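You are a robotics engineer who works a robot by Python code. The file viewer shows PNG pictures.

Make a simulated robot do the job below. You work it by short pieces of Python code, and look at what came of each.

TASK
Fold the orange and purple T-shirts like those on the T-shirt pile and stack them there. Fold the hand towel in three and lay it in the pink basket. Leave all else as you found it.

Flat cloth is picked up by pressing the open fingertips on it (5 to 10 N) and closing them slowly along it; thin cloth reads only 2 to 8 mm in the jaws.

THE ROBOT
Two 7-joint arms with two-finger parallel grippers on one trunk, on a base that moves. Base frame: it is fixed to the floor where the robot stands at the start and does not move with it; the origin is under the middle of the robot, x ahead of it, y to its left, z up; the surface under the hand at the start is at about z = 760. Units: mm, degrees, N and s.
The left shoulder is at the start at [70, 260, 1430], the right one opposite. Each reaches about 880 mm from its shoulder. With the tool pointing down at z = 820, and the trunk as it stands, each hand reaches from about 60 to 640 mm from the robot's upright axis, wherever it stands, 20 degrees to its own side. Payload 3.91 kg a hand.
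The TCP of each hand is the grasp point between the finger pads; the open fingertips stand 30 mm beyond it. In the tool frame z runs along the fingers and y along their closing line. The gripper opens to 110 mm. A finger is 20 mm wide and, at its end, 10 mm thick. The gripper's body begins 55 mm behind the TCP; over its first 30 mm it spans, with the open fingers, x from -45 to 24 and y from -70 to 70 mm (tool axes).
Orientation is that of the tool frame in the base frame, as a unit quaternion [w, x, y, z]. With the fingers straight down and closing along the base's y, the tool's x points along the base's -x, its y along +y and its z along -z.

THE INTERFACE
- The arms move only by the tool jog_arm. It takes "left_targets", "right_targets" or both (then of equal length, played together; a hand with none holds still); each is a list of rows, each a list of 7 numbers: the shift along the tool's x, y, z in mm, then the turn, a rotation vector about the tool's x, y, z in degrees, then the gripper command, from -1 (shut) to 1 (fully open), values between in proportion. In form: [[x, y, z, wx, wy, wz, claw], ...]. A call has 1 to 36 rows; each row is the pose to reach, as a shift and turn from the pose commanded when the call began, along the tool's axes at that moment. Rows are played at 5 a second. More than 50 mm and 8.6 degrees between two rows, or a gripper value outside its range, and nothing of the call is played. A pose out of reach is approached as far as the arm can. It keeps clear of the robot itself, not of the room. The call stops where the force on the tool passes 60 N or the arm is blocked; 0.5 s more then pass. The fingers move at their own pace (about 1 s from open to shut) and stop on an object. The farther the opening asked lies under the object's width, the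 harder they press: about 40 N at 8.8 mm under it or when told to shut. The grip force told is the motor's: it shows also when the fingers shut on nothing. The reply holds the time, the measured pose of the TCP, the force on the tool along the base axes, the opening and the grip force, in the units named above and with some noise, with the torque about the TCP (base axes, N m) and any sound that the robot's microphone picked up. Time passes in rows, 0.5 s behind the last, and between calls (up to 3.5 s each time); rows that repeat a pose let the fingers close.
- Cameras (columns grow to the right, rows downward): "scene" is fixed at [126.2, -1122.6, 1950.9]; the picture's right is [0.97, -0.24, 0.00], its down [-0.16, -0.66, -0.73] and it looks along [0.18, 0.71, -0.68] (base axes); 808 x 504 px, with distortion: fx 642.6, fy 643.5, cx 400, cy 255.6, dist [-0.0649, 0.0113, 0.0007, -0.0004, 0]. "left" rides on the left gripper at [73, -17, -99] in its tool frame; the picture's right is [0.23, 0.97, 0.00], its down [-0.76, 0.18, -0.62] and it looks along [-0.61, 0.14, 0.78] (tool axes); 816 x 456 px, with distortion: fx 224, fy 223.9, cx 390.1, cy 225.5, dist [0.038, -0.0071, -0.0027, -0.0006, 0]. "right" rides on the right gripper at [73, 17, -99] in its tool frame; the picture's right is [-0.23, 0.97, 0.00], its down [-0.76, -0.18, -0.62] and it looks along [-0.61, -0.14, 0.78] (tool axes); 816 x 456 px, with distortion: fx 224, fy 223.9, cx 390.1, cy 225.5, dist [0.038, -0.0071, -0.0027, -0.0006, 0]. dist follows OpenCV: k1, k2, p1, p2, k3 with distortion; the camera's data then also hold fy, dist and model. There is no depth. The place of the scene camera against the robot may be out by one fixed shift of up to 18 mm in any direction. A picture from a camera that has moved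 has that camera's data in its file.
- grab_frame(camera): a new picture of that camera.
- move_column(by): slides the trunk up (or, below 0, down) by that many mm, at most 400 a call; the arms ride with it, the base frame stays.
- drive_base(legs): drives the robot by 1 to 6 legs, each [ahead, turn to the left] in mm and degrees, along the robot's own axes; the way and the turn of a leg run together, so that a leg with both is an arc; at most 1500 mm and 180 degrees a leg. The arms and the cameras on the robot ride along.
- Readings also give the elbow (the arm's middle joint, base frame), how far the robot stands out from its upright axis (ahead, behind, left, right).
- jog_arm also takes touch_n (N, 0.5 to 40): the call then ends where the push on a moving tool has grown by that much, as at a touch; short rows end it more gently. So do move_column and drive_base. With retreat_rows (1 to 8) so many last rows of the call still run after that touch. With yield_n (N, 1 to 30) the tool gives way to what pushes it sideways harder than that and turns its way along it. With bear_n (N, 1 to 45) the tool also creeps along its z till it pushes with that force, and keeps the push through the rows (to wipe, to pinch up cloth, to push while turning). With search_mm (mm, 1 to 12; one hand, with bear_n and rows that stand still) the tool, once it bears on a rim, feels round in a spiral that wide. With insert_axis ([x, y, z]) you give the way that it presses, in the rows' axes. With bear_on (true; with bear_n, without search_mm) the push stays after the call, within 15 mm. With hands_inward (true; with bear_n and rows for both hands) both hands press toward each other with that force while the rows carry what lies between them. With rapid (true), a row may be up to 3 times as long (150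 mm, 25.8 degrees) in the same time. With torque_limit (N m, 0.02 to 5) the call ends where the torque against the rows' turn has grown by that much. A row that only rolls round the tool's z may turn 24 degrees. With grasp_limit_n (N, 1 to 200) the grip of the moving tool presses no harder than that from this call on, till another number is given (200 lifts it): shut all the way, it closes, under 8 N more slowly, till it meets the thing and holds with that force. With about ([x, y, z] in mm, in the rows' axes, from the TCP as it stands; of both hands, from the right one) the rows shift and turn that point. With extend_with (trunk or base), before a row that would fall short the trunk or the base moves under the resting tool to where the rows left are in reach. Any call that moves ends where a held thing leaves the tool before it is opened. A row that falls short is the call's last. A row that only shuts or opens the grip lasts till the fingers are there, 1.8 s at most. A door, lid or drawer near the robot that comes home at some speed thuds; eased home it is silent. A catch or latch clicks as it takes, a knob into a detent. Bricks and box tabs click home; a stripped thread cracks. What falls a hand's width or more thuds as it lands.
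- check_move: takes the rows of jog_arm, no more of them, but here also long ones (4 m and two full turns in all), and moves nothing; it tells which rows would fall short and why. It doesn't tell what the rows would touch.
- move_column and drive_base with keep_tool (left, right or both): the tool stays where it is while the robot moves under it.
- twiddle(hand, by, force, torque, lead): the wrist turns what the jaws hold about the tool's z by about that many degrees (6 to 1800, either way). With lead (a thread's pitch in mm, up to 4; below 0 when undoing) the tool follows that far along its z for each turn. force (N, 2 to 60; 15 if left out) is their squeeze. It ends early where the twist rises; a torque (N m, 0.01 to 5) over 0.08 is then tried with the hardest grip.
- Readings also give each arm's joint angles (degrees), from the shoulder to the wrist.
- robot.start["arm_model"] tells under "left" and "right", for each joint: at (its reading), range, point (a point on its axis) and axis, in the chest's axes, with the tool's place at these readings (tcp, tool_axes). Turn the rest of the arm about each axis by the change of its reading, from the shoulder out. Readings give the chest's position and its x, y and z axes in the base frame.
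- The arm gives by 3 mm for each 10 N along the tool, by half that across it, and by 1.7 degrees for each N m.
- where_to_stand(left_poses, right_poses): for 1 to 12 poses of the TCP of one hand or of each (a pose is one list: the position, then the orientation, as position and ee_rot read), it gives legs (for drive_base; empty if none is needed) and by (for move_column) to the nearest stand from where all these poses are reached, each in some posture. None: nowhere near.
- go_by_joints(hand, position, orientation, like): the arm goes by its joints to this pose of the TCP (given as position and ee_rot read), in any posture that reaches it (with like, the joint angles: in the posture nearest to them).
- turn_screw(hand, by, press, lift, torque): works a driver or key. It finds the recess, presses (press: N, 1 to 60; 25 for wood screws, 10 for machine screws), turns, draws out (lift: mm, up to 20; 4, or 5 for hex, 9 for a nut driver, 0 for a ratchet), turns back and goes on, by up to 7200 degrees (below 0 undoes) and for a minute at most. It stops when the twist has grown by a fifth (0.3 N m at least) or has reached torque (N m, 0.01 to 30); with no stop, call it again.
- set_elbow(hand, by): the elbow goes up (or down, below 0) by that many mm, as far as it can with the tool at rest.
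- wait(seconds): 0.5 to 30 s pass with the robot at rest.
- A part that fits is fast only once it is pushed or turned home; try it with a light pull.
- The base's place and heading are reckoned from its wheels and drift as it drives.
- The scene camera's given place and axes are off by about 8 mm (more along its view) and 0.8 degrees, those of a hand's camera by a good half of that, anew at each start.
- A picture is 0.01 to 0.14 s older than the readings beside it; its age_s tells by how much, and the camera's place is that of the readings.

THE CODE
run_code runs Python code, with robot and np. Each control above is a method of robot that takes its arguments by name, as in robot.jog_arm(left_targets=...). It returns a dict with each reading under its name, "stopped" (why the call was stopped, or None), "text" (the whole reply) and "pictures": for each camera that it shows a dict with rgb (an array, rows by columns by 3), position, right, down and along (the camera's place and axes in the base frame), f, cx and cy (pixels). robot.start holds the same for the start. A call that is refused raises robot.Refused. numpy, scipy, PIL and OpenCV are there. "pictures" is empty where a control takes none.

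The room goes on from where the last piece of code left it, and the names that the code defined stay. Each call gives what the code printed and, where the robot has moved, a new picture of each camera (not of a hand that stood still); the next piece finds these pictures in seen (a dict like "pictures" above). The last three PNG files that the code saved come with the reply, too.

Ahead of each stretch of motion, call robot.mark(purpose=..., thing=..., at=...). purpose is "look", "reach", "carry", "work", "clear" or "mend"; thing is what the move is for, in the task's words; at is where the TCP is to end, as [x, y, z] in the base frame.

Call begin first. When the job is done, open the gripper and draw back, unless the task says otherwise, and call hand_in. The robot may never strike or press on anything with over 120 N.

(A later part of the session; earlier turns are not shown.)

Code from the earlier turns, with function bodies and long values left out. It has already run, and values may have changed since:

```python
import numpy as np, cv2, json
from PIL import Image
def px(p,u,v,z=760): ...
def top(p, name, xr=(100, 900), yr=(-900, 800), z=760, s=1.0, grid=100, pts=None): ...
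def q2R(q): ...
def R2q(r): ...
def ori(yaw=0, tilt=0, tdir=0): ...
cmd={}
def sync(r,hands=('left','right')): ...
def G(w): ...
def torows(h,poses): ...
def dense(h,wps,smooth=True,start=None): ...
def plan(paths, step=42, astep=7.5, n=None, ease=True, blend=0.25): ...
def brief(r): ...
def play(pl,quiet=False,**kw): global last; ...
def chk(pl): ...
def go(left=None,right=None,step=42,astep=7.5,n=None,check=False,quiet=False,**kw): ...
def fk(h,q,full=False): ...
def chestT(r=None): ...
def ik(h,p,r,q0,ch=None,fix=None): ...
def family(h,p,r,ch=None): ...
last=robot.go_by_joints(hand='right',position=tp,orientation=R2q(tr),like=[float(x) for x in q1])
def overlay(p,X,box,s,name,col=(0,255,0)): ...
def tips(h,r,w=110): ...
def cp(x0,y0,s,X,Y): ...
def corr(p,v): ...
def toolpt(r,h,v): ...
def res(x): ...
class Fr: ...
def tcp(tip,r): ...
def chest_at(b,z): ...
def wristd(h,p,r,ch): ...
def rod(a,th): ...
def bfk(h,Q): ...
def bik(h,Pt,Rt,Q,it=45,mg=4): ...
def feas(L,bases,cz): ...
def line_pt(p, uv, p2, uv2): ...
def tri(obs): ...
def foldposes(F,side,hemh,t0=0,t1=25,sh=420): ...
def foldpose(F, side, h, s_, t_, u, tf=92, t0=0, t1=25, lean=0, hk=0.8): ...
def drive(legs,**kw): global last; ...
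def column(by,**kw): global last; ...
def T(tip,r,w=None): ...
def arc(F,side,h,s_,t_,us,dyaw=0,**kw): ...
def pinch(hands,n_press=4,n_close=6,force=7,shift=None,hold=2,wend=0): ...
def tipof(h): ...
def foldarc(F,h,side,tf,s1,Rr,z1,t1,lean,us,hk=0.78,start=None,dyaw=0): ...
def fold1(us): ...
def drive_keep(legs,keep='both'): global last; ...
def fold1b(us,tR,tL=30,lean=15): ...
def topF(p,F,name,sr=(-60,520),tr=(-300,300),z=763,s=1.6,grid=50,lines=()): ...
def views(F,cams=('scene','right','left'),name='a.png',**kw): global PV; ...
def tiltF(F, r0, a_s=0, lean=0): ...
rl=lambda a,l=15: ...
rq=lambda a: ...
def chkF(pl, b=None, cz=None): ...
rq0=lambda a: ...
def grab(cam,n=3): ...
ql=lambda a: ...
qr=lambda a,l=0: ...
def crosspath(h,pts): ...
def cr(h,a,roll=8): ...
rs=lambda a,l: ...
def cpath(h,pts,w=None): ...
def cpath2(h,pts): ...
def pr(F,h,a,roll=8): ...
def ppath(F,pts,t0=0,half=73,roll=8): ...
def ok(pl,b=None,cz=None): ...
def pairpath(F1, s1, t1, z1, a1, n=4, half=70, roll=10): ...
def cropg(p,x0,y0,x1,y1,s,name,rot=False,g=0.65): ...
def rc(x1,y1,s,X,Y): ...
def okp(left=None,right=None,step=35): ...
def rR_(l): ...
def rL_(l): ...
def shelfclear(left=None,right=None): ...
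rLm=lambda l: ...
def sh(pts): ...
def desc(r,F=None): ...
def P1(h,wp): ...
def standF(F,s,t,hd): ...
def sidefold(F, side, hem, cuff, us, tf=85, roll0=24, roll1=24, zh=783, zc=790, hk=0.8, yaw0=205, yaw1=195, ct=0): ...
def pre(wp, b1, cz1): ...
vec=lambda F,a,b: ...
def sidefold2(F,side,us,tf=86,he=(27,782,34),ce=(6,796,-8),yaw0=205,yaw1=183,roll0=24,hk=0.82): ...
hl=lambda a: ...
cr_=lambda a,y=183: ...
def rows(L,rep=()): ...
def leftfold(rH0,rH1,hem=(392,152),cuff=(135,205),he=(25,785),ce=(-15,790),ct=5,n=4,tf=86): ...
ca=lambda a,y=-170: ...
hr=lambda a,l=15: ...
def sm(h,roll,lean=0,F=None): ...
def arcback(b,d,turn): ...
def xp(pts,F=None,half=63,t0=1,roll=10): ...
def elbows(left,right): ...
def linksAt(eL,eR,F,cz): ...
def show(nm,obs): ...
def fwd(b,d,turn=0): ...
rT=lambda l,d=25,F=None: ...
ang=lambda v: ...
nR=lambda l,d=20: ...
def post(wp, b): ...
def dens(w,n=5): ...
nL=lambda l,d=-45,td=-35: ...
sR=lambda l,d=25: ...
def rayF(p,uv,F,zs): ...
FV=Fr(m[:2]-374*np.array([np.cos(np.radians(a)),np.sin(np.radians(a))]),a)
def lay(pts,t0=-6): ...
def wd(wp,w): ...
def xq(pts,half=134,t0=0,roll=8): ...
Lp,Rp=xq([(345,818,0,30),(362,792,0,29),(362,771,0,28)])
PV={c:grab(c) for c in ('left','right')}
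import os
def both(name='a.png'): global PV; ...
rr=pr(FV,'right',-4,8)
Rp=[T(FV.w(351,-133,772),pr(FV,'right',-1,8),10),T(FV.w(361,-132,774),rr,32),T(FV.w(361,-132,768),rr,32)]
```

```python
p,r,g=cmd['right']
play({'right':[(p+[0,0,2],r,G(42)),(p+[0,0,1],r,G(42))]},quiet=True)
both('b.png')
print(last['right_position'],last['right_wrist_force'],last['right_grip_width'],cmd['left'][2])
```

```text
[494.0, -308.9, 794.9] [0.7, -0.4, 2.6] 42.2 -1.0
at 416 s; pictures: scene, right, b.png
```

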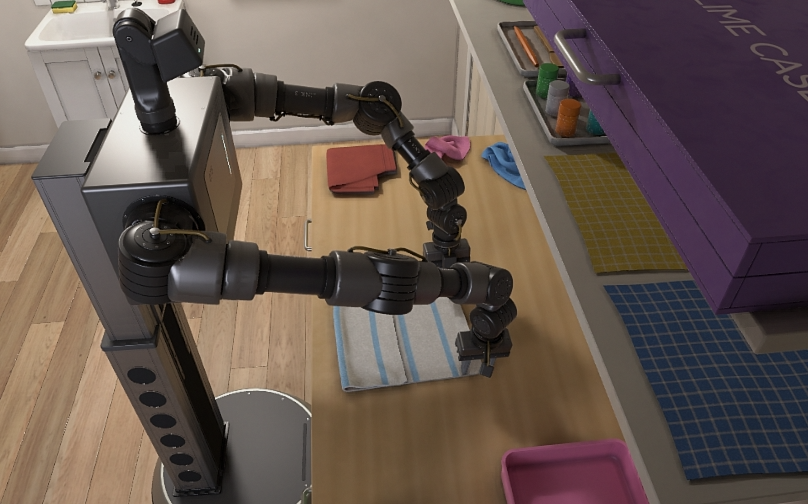

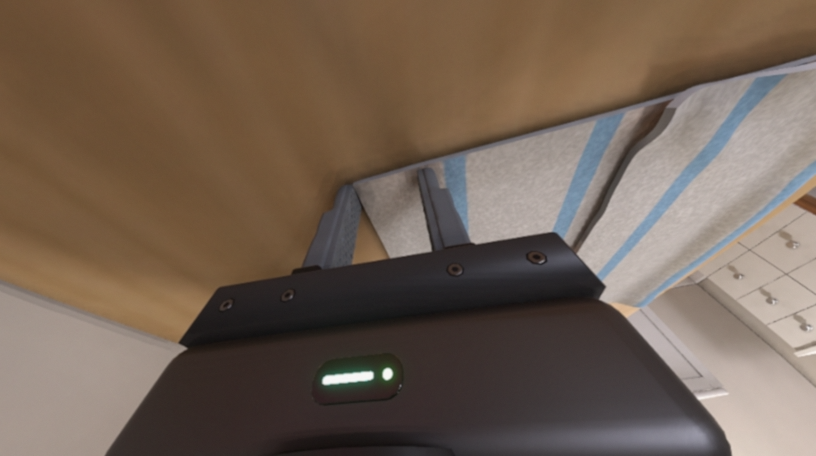

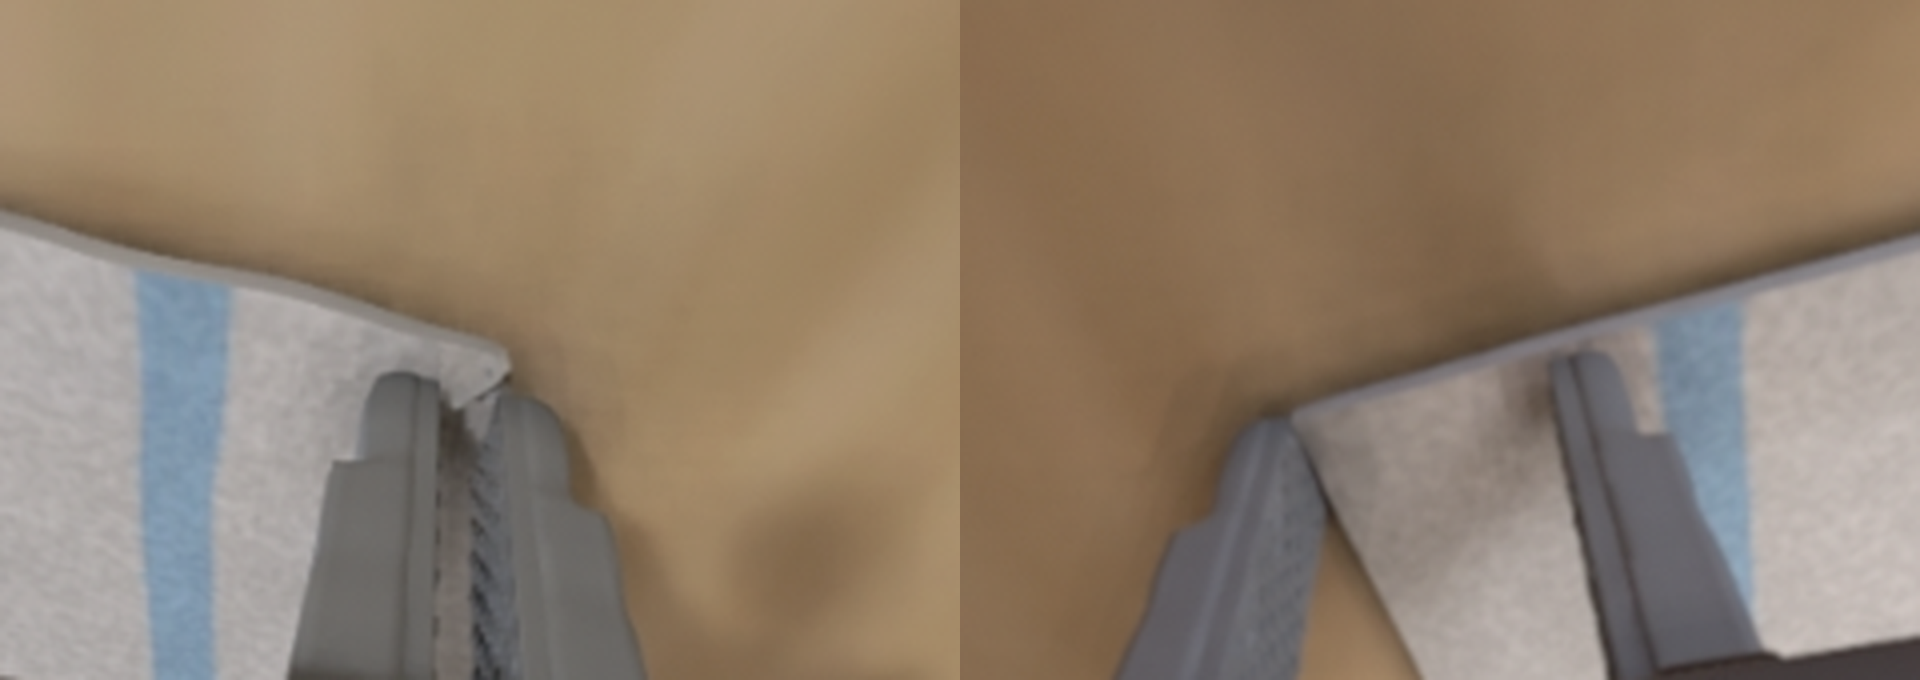

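```python
pinch(['right'],n_press=3,n_close=6,force=8,shift={'right':vec(FV,-13,0)})
print(FV.l(tipof('right')),tipof('right')[2])
both()
```

```text
t=418.9 stopped=None
 left p=[503.5, -35.3, 795.2] F=[2.4, -0.1, 5.6] w=7.5 f=6.0 j=[81, 10, -126, 62, -44, 11, 64] el=[372, 148, 1196]
 right p=[482.1, -307.2, 793.0] F=[1.7, -0.4, 7.7] w=3.8 f=36.7 j=[75, 1, -119, 36, -58, 21, 40] el=[283, -386, 1164]
 base=[-106.2, -83.9, -8.7] chest z=1276
 right joints allow a turn about the tool's z of: [160.0, -230.0] | stops so far: 1
[ 349.44019595 -132.72932186] 763.3643252350955
at 419 s; pictures: scene, right, a.png
```

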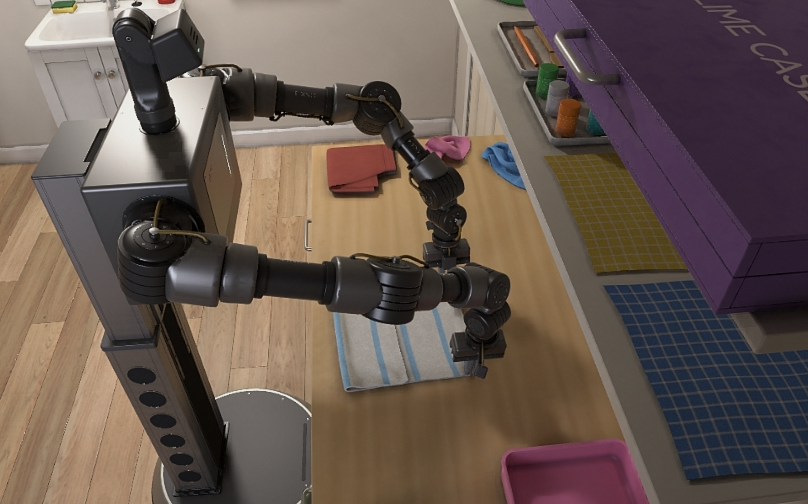

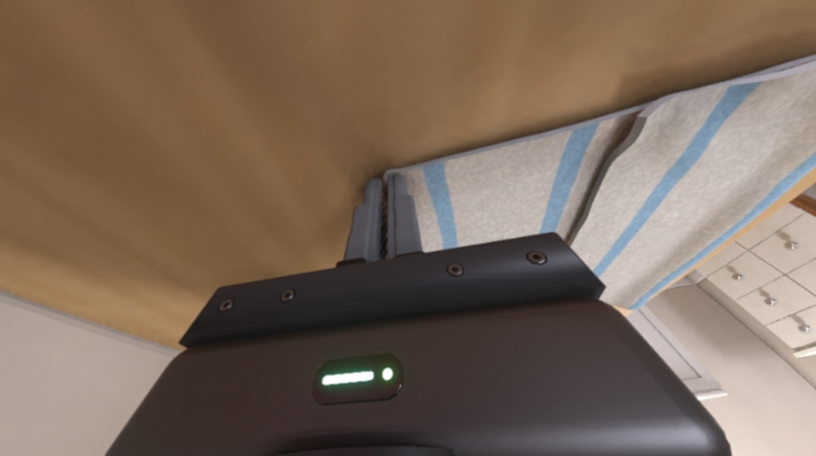

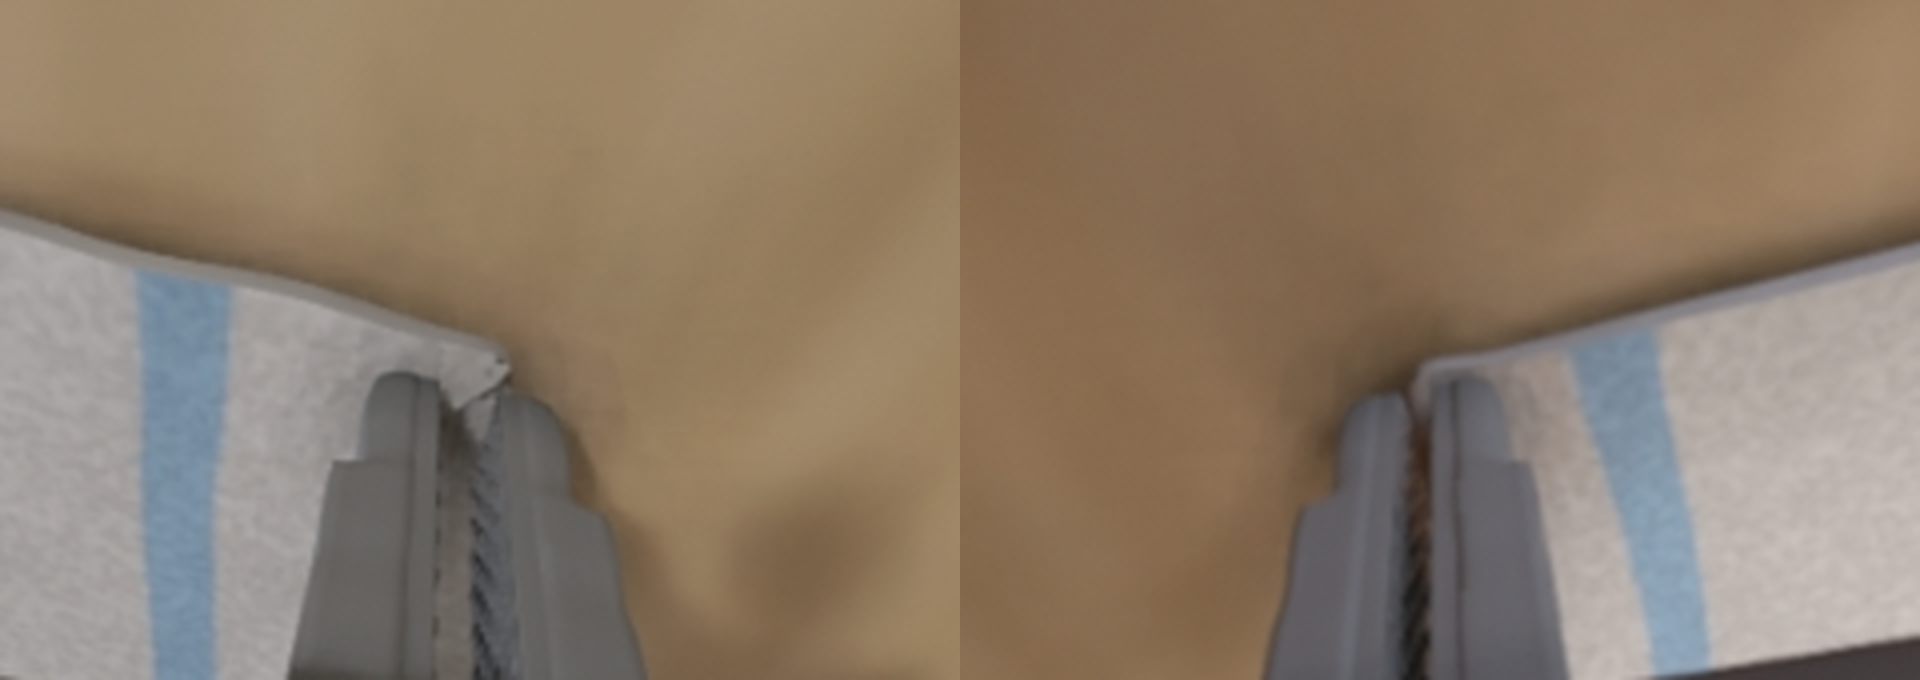

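```python
Lp,Rp=xq([(350,770,-1,0),(328,800,0,0)],half=132.5)
robot.mark(purpose='work',thing='hand towel',at=[float(v) for v in tcp(FV.w(60,132,778),pr(FV,'left',0,8))])
go(Lp,Rp,step=14)
both('b.png')
views(FV,('scene','right','left'),'a.png',sr=(0,420),tr=(-200,200),s=1.4,z=765)
```

```text
t=420.3 stopped=None
 left p=[478.0, -32.8, 827.5] F=[0.1, 0.0, -0.8] w=2.0 f=33.8 j=[84, 14, -124, 75, -47, 6, 68] el=[380, 174, 1222]
 right p=[457.3, -305.6, 826.3] F=[0.0, 0.3, 0.3] w=3.7 f=36.5 j=[78, 13, -110, 63, -59, 5, 49] el=[276, -459, 1190]
 base=[-106.2, -83.9, -8.7] chest z=1275
 left joints allow a turn about the tool's z of: [250.0, -120.0] | right joints allow a turn about the tool's z of: [140.0, -240.0] | stops so far: 1
at 420 s; pictures: scene, right, left, b.png, a.png
```

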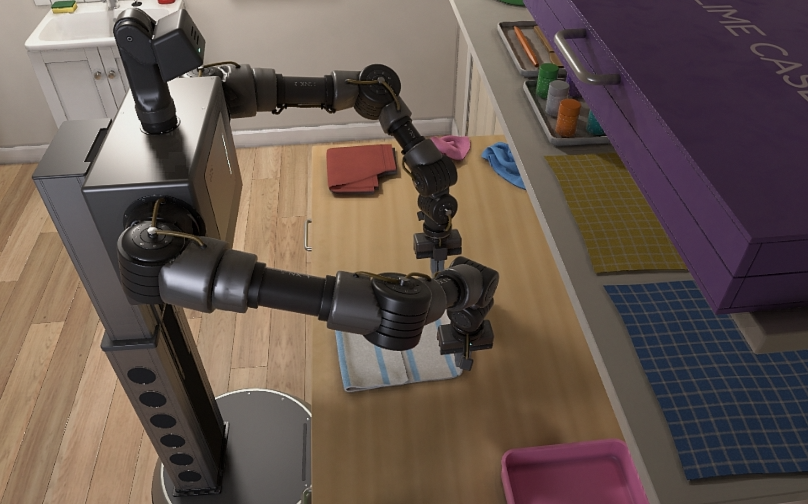

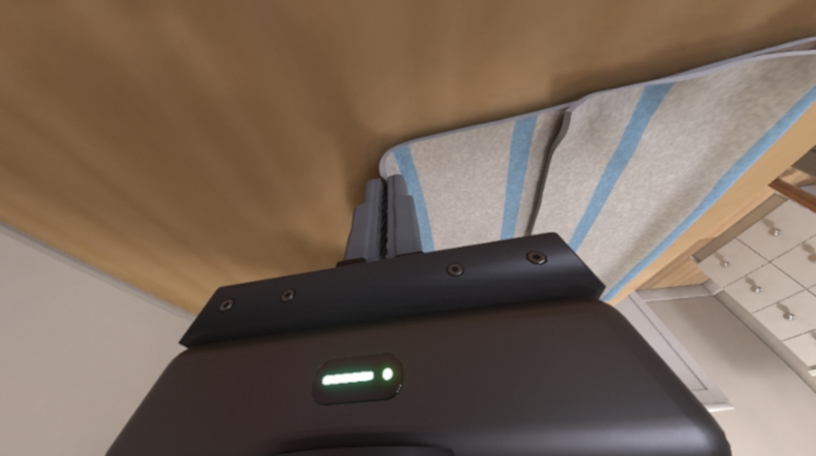

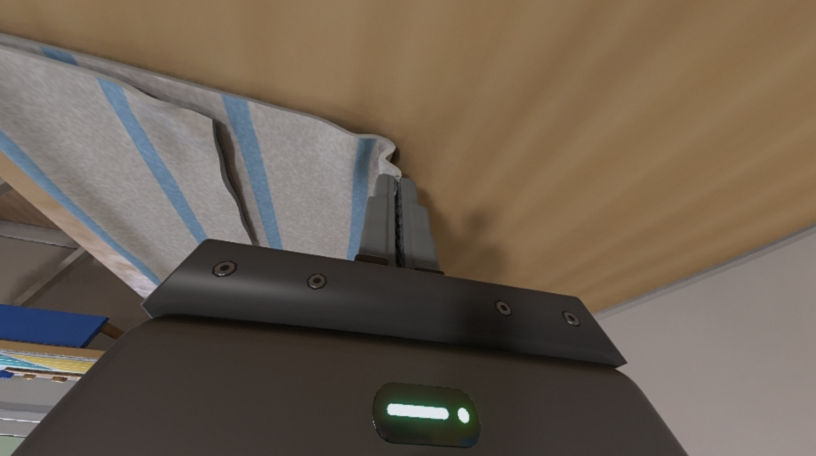

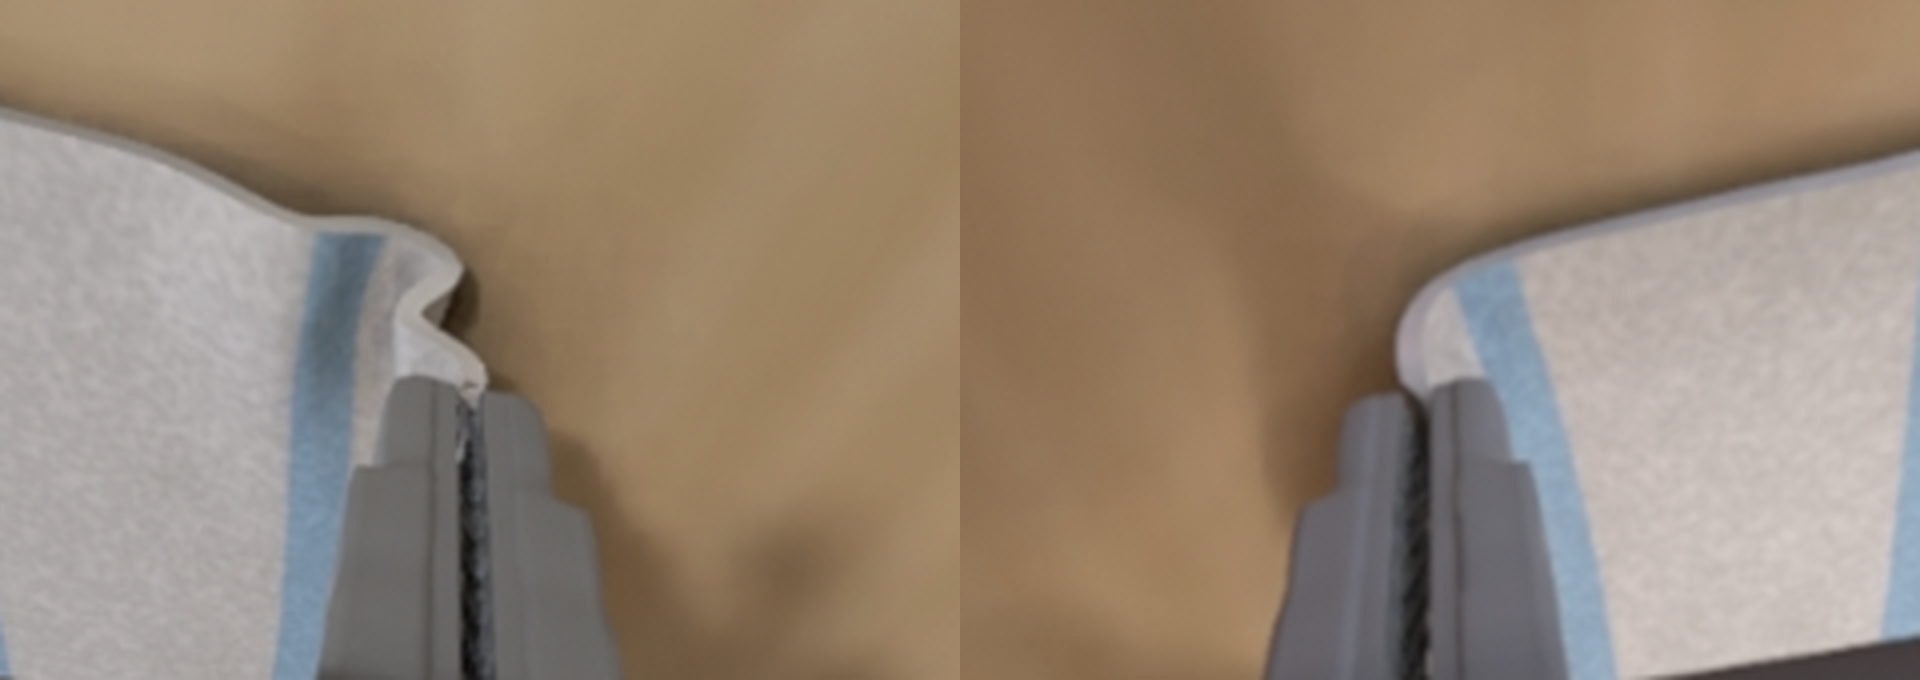

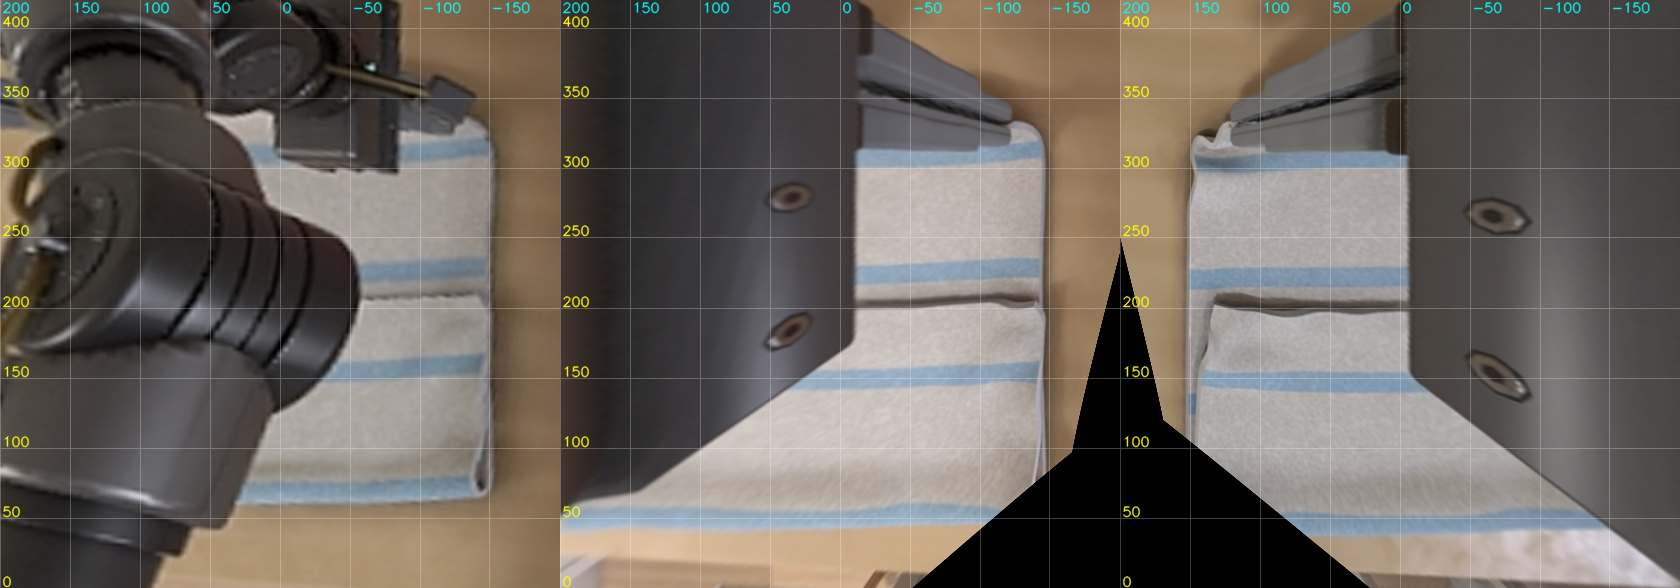

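```python
pts=[(275,856,0,0,-2),(226,905,0,0,-3),(212,907,0,0,-3),(150,862,0,0,-3),(88,808,0,0,-3)]
Lp,Rp=xq(pts,half=132,t0=1); print(okp(Lp,Rp))
go(Lp,Rp,step=26)
both('b.png')
views(FV,('scene','right','left'),'a.png',sr=(0,300),tr=(-200,200),s=1.5,z=770)
```

```text
ok
t=424.2 stopped=None
 left p=[235.1, -12.7, 832.2] F=[-0.9, -0.2, -0.7] w=2.0 f=34.4 j=[80, 18, -124, 124, -54, -30, 102] el=[373, 197, 1195]
 right p=[221.7, -284.5, 835.5] F=[1.5, -0.2, -0.5] w=3.7 f=36.3 j=[72, 28, -109, 121, -65, -27, 84] el=[226, -549, 1162]
 base=[-106.2, -83.9, -8.7] chest z=1278
 left joints allow a turn about the tool's z of: [270.0, -70.0] | right joints allow a turn about the tool's z of: [90.0, -260.0] | stops so far: 1
at 424 s; pictures: scene, right, left, b.png, a.png
```

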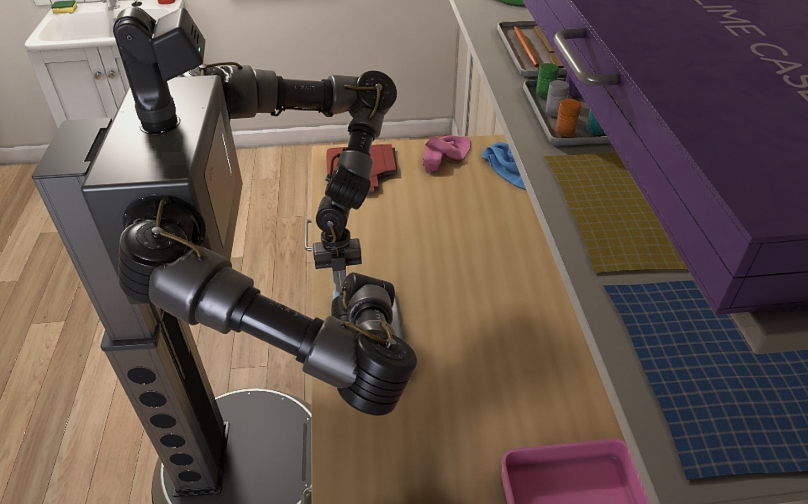

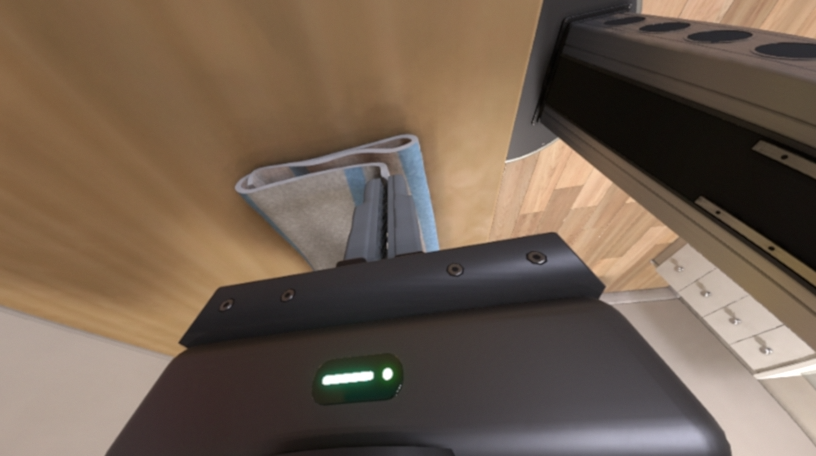

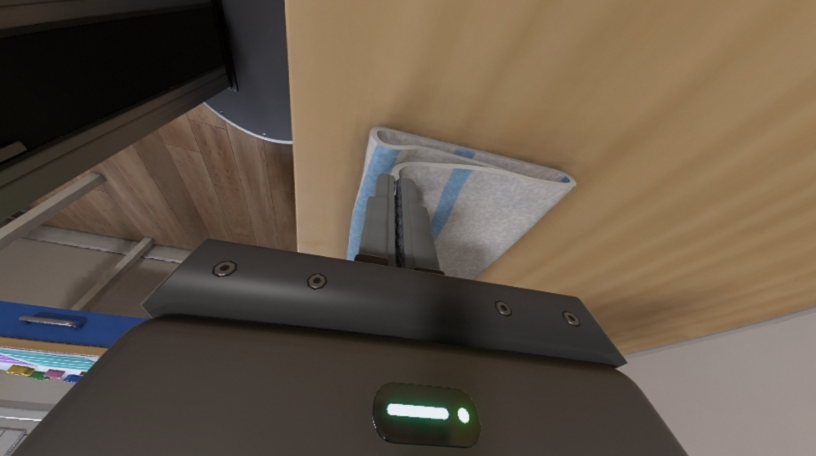

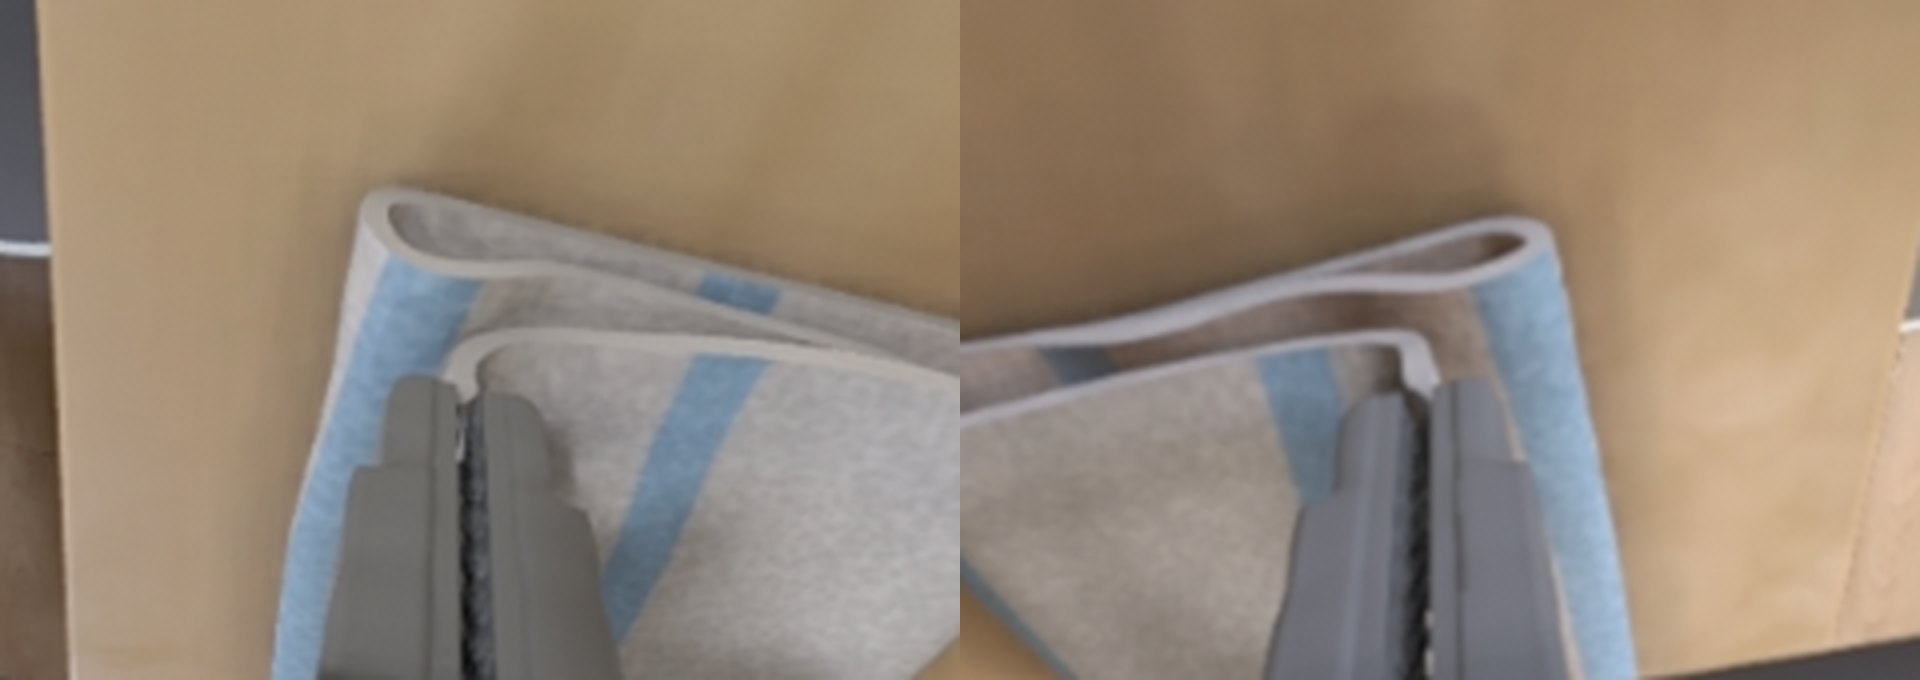

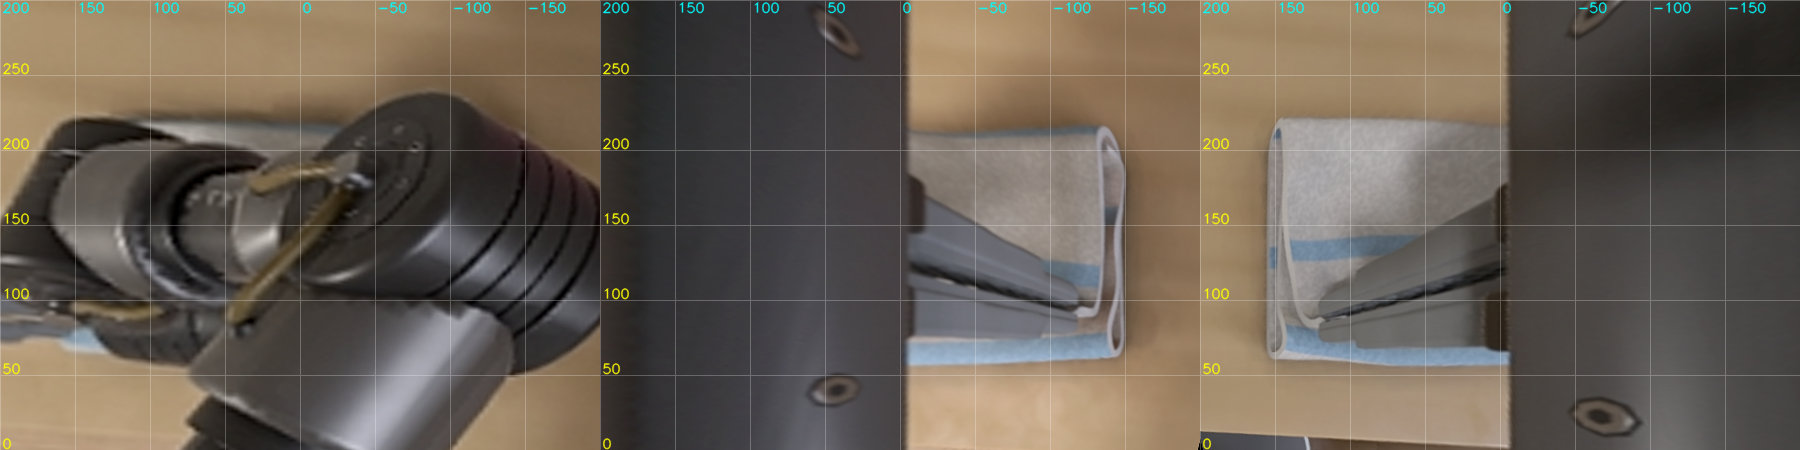

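```python
Lp=[T(FV.w(74,134,787),pr(FV,'left',0,8))]; Rp=[T(FV.w(86,-131,787),pr(FV,'right',0,8))]
go(Lp,Rp,step=14,quiet=True)
robot.mark(purpose='clear',thing='hand towel',at=[float(v) for v in tcp(FV.w(72,128,812),pr(FV,'left',0,8))])
Lo=[T(FV.w(71,134,788),pr(FV,'left',0,8),22),T(FV.w(68,134,790),pr(FV,'left',0,8),40),T(FV.w(68,133,794),pr(FV,'left',0,8),44),T(FV.w(69,130,803),pr(FV,'left',0,8),44),T(FV.w(70,128,812),pr(FV,'left',0,8),44)]
Ro=[T(FV.w(80,-131,788),pr(FV,'right',0,8),22),T(FV.w(72,-131,790),pr(FV,'right',0,8),40),T(FV.w(70,-130,794),pr(FV,'right',0,8),44),T(FV.w(70,-127,803),pr(FV,'right',0,8),44),T(FV.w(71,-124,812),pr(FV,'right',0,8),44)]
play({'left':Lo,'right':Ro})
both('b.png')
views(FV,('scene','right','left'),'a.png',sr=(0,300),tr=(-200,200),s=1.5,z=772)
```

```text
t=426.9 stopped=None
 left p=[224.2, -16.4, 842.7] F=[-0.4, -0.1, 0.0] w=44.1 f=0.1 j=[82, 16, -125, 127, -55, -31, 107] el=[375, 185, 1200]
 right p=[203.5, -274.2, 840.1] F=[0.0, 0.1, 0.3] w=43.8 f=0.0 j=[72, 26, -109, 124, -67, -29, 89] el=[231, -540, 1158]
 base=[-106.2, -83.9, -8.7] chest z=1276
 left joints allow a turn about the tool's z of: [280.0, -60.0] | right joints allow a turn about the tool's z of: [80.0, -260.0] | stops so far: 1
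at 427 s; pictures: scene, right, left, b.png, a.png
```

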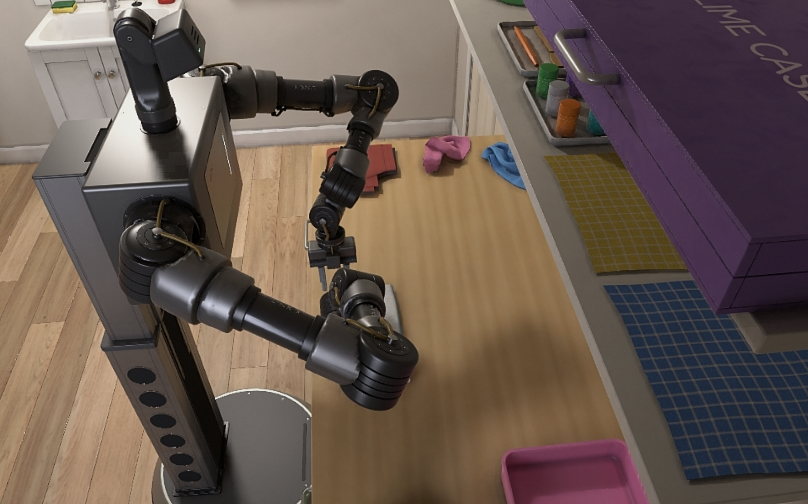

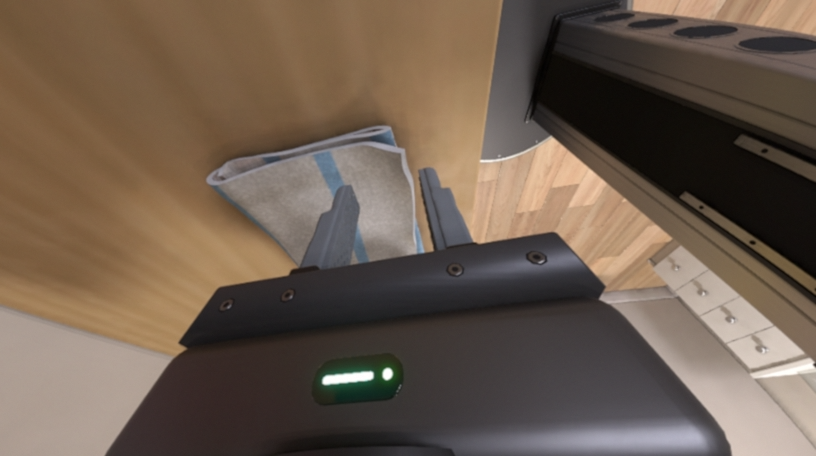

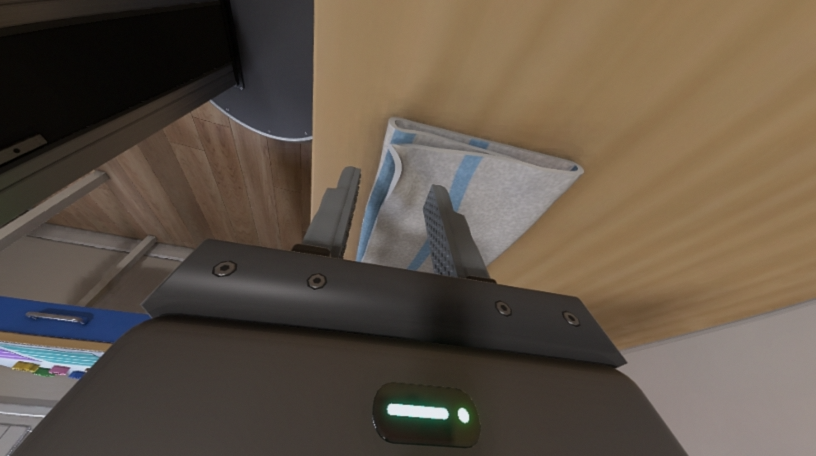

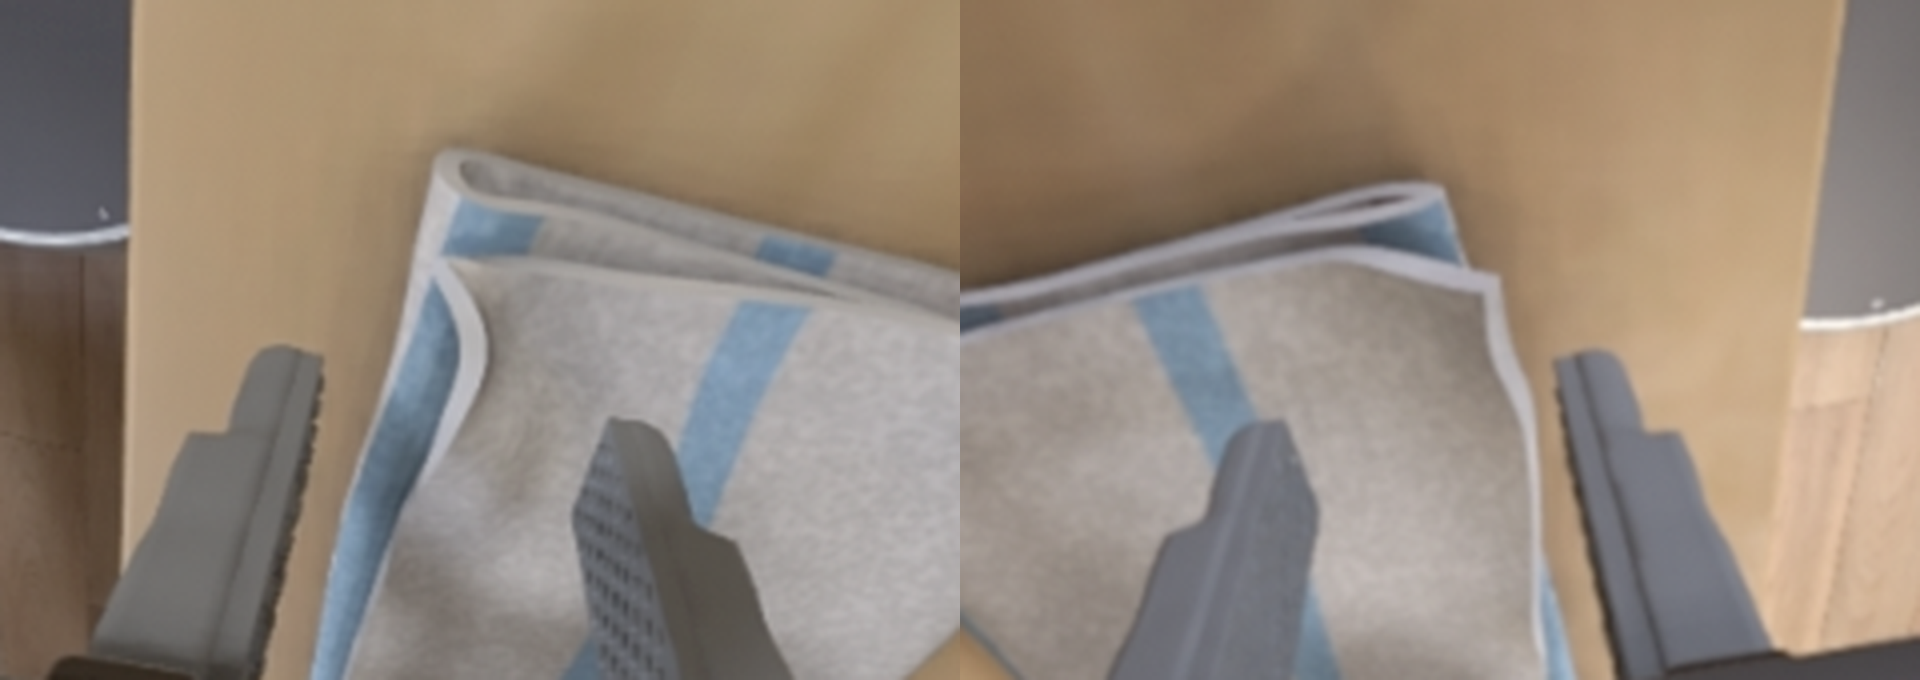

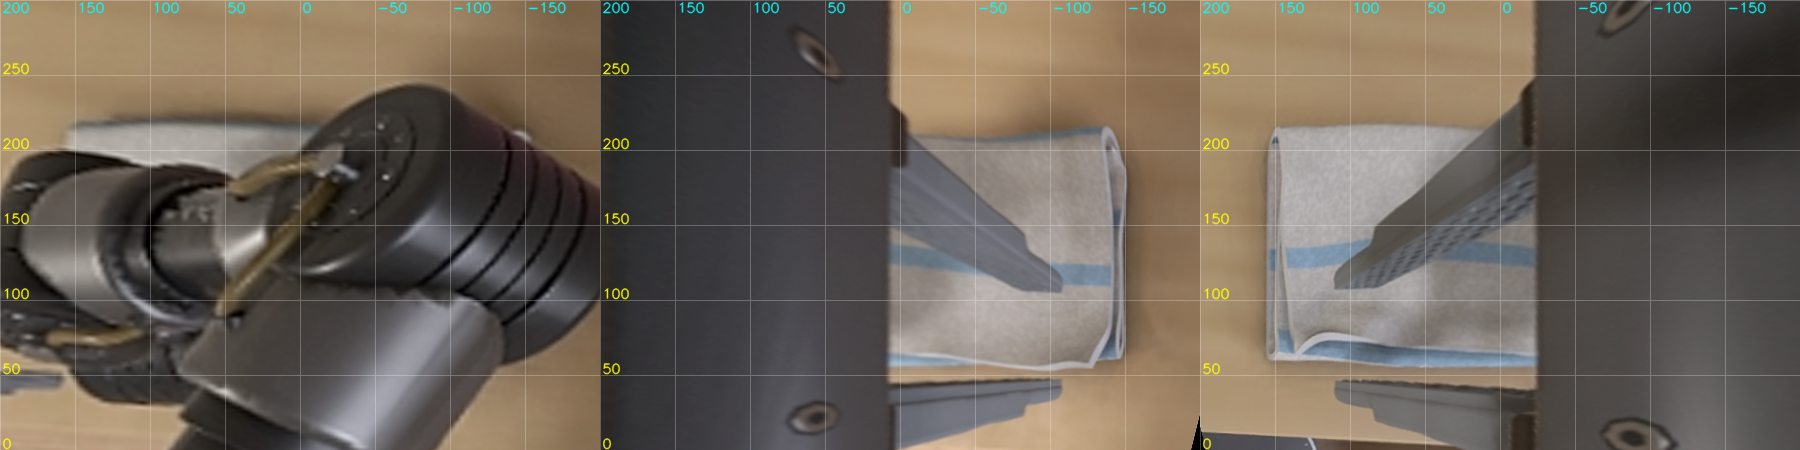

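```python
PV={c:grab(c) for c in ('scene','left','right')}
cropg(PV['left'],0,0,408,456,3,'l.png',g=0.6)
print('foot',px(PV['left'],100,178,0).round(),px(PV['left'],152,242,0).round())
print([ (k,v) for k,v in last.items() if 'stands' in k])
print([l for l in last['text'].split('\n') if 'stands' in l])
top(PV['left'],'t.png',xr=(-900,400),yr=(-1700,0),z=0,s=0.6,grid=100)
Image.fromarray(PV['scene']['rgb'][400:504,470:680]).resize((1260,624),Image.LANCZOS).save('s.png')
```

```text
foot [-1204.  -851.     0.] [-1276. -1395.     0.]
[('stands out', [512.0, 284.0, 415.0, 470.0])]
['stands out: [512.0, 284.0, 415.0, 470.0]']
at 427 s; pictures: l.png, t.png, s.png
```

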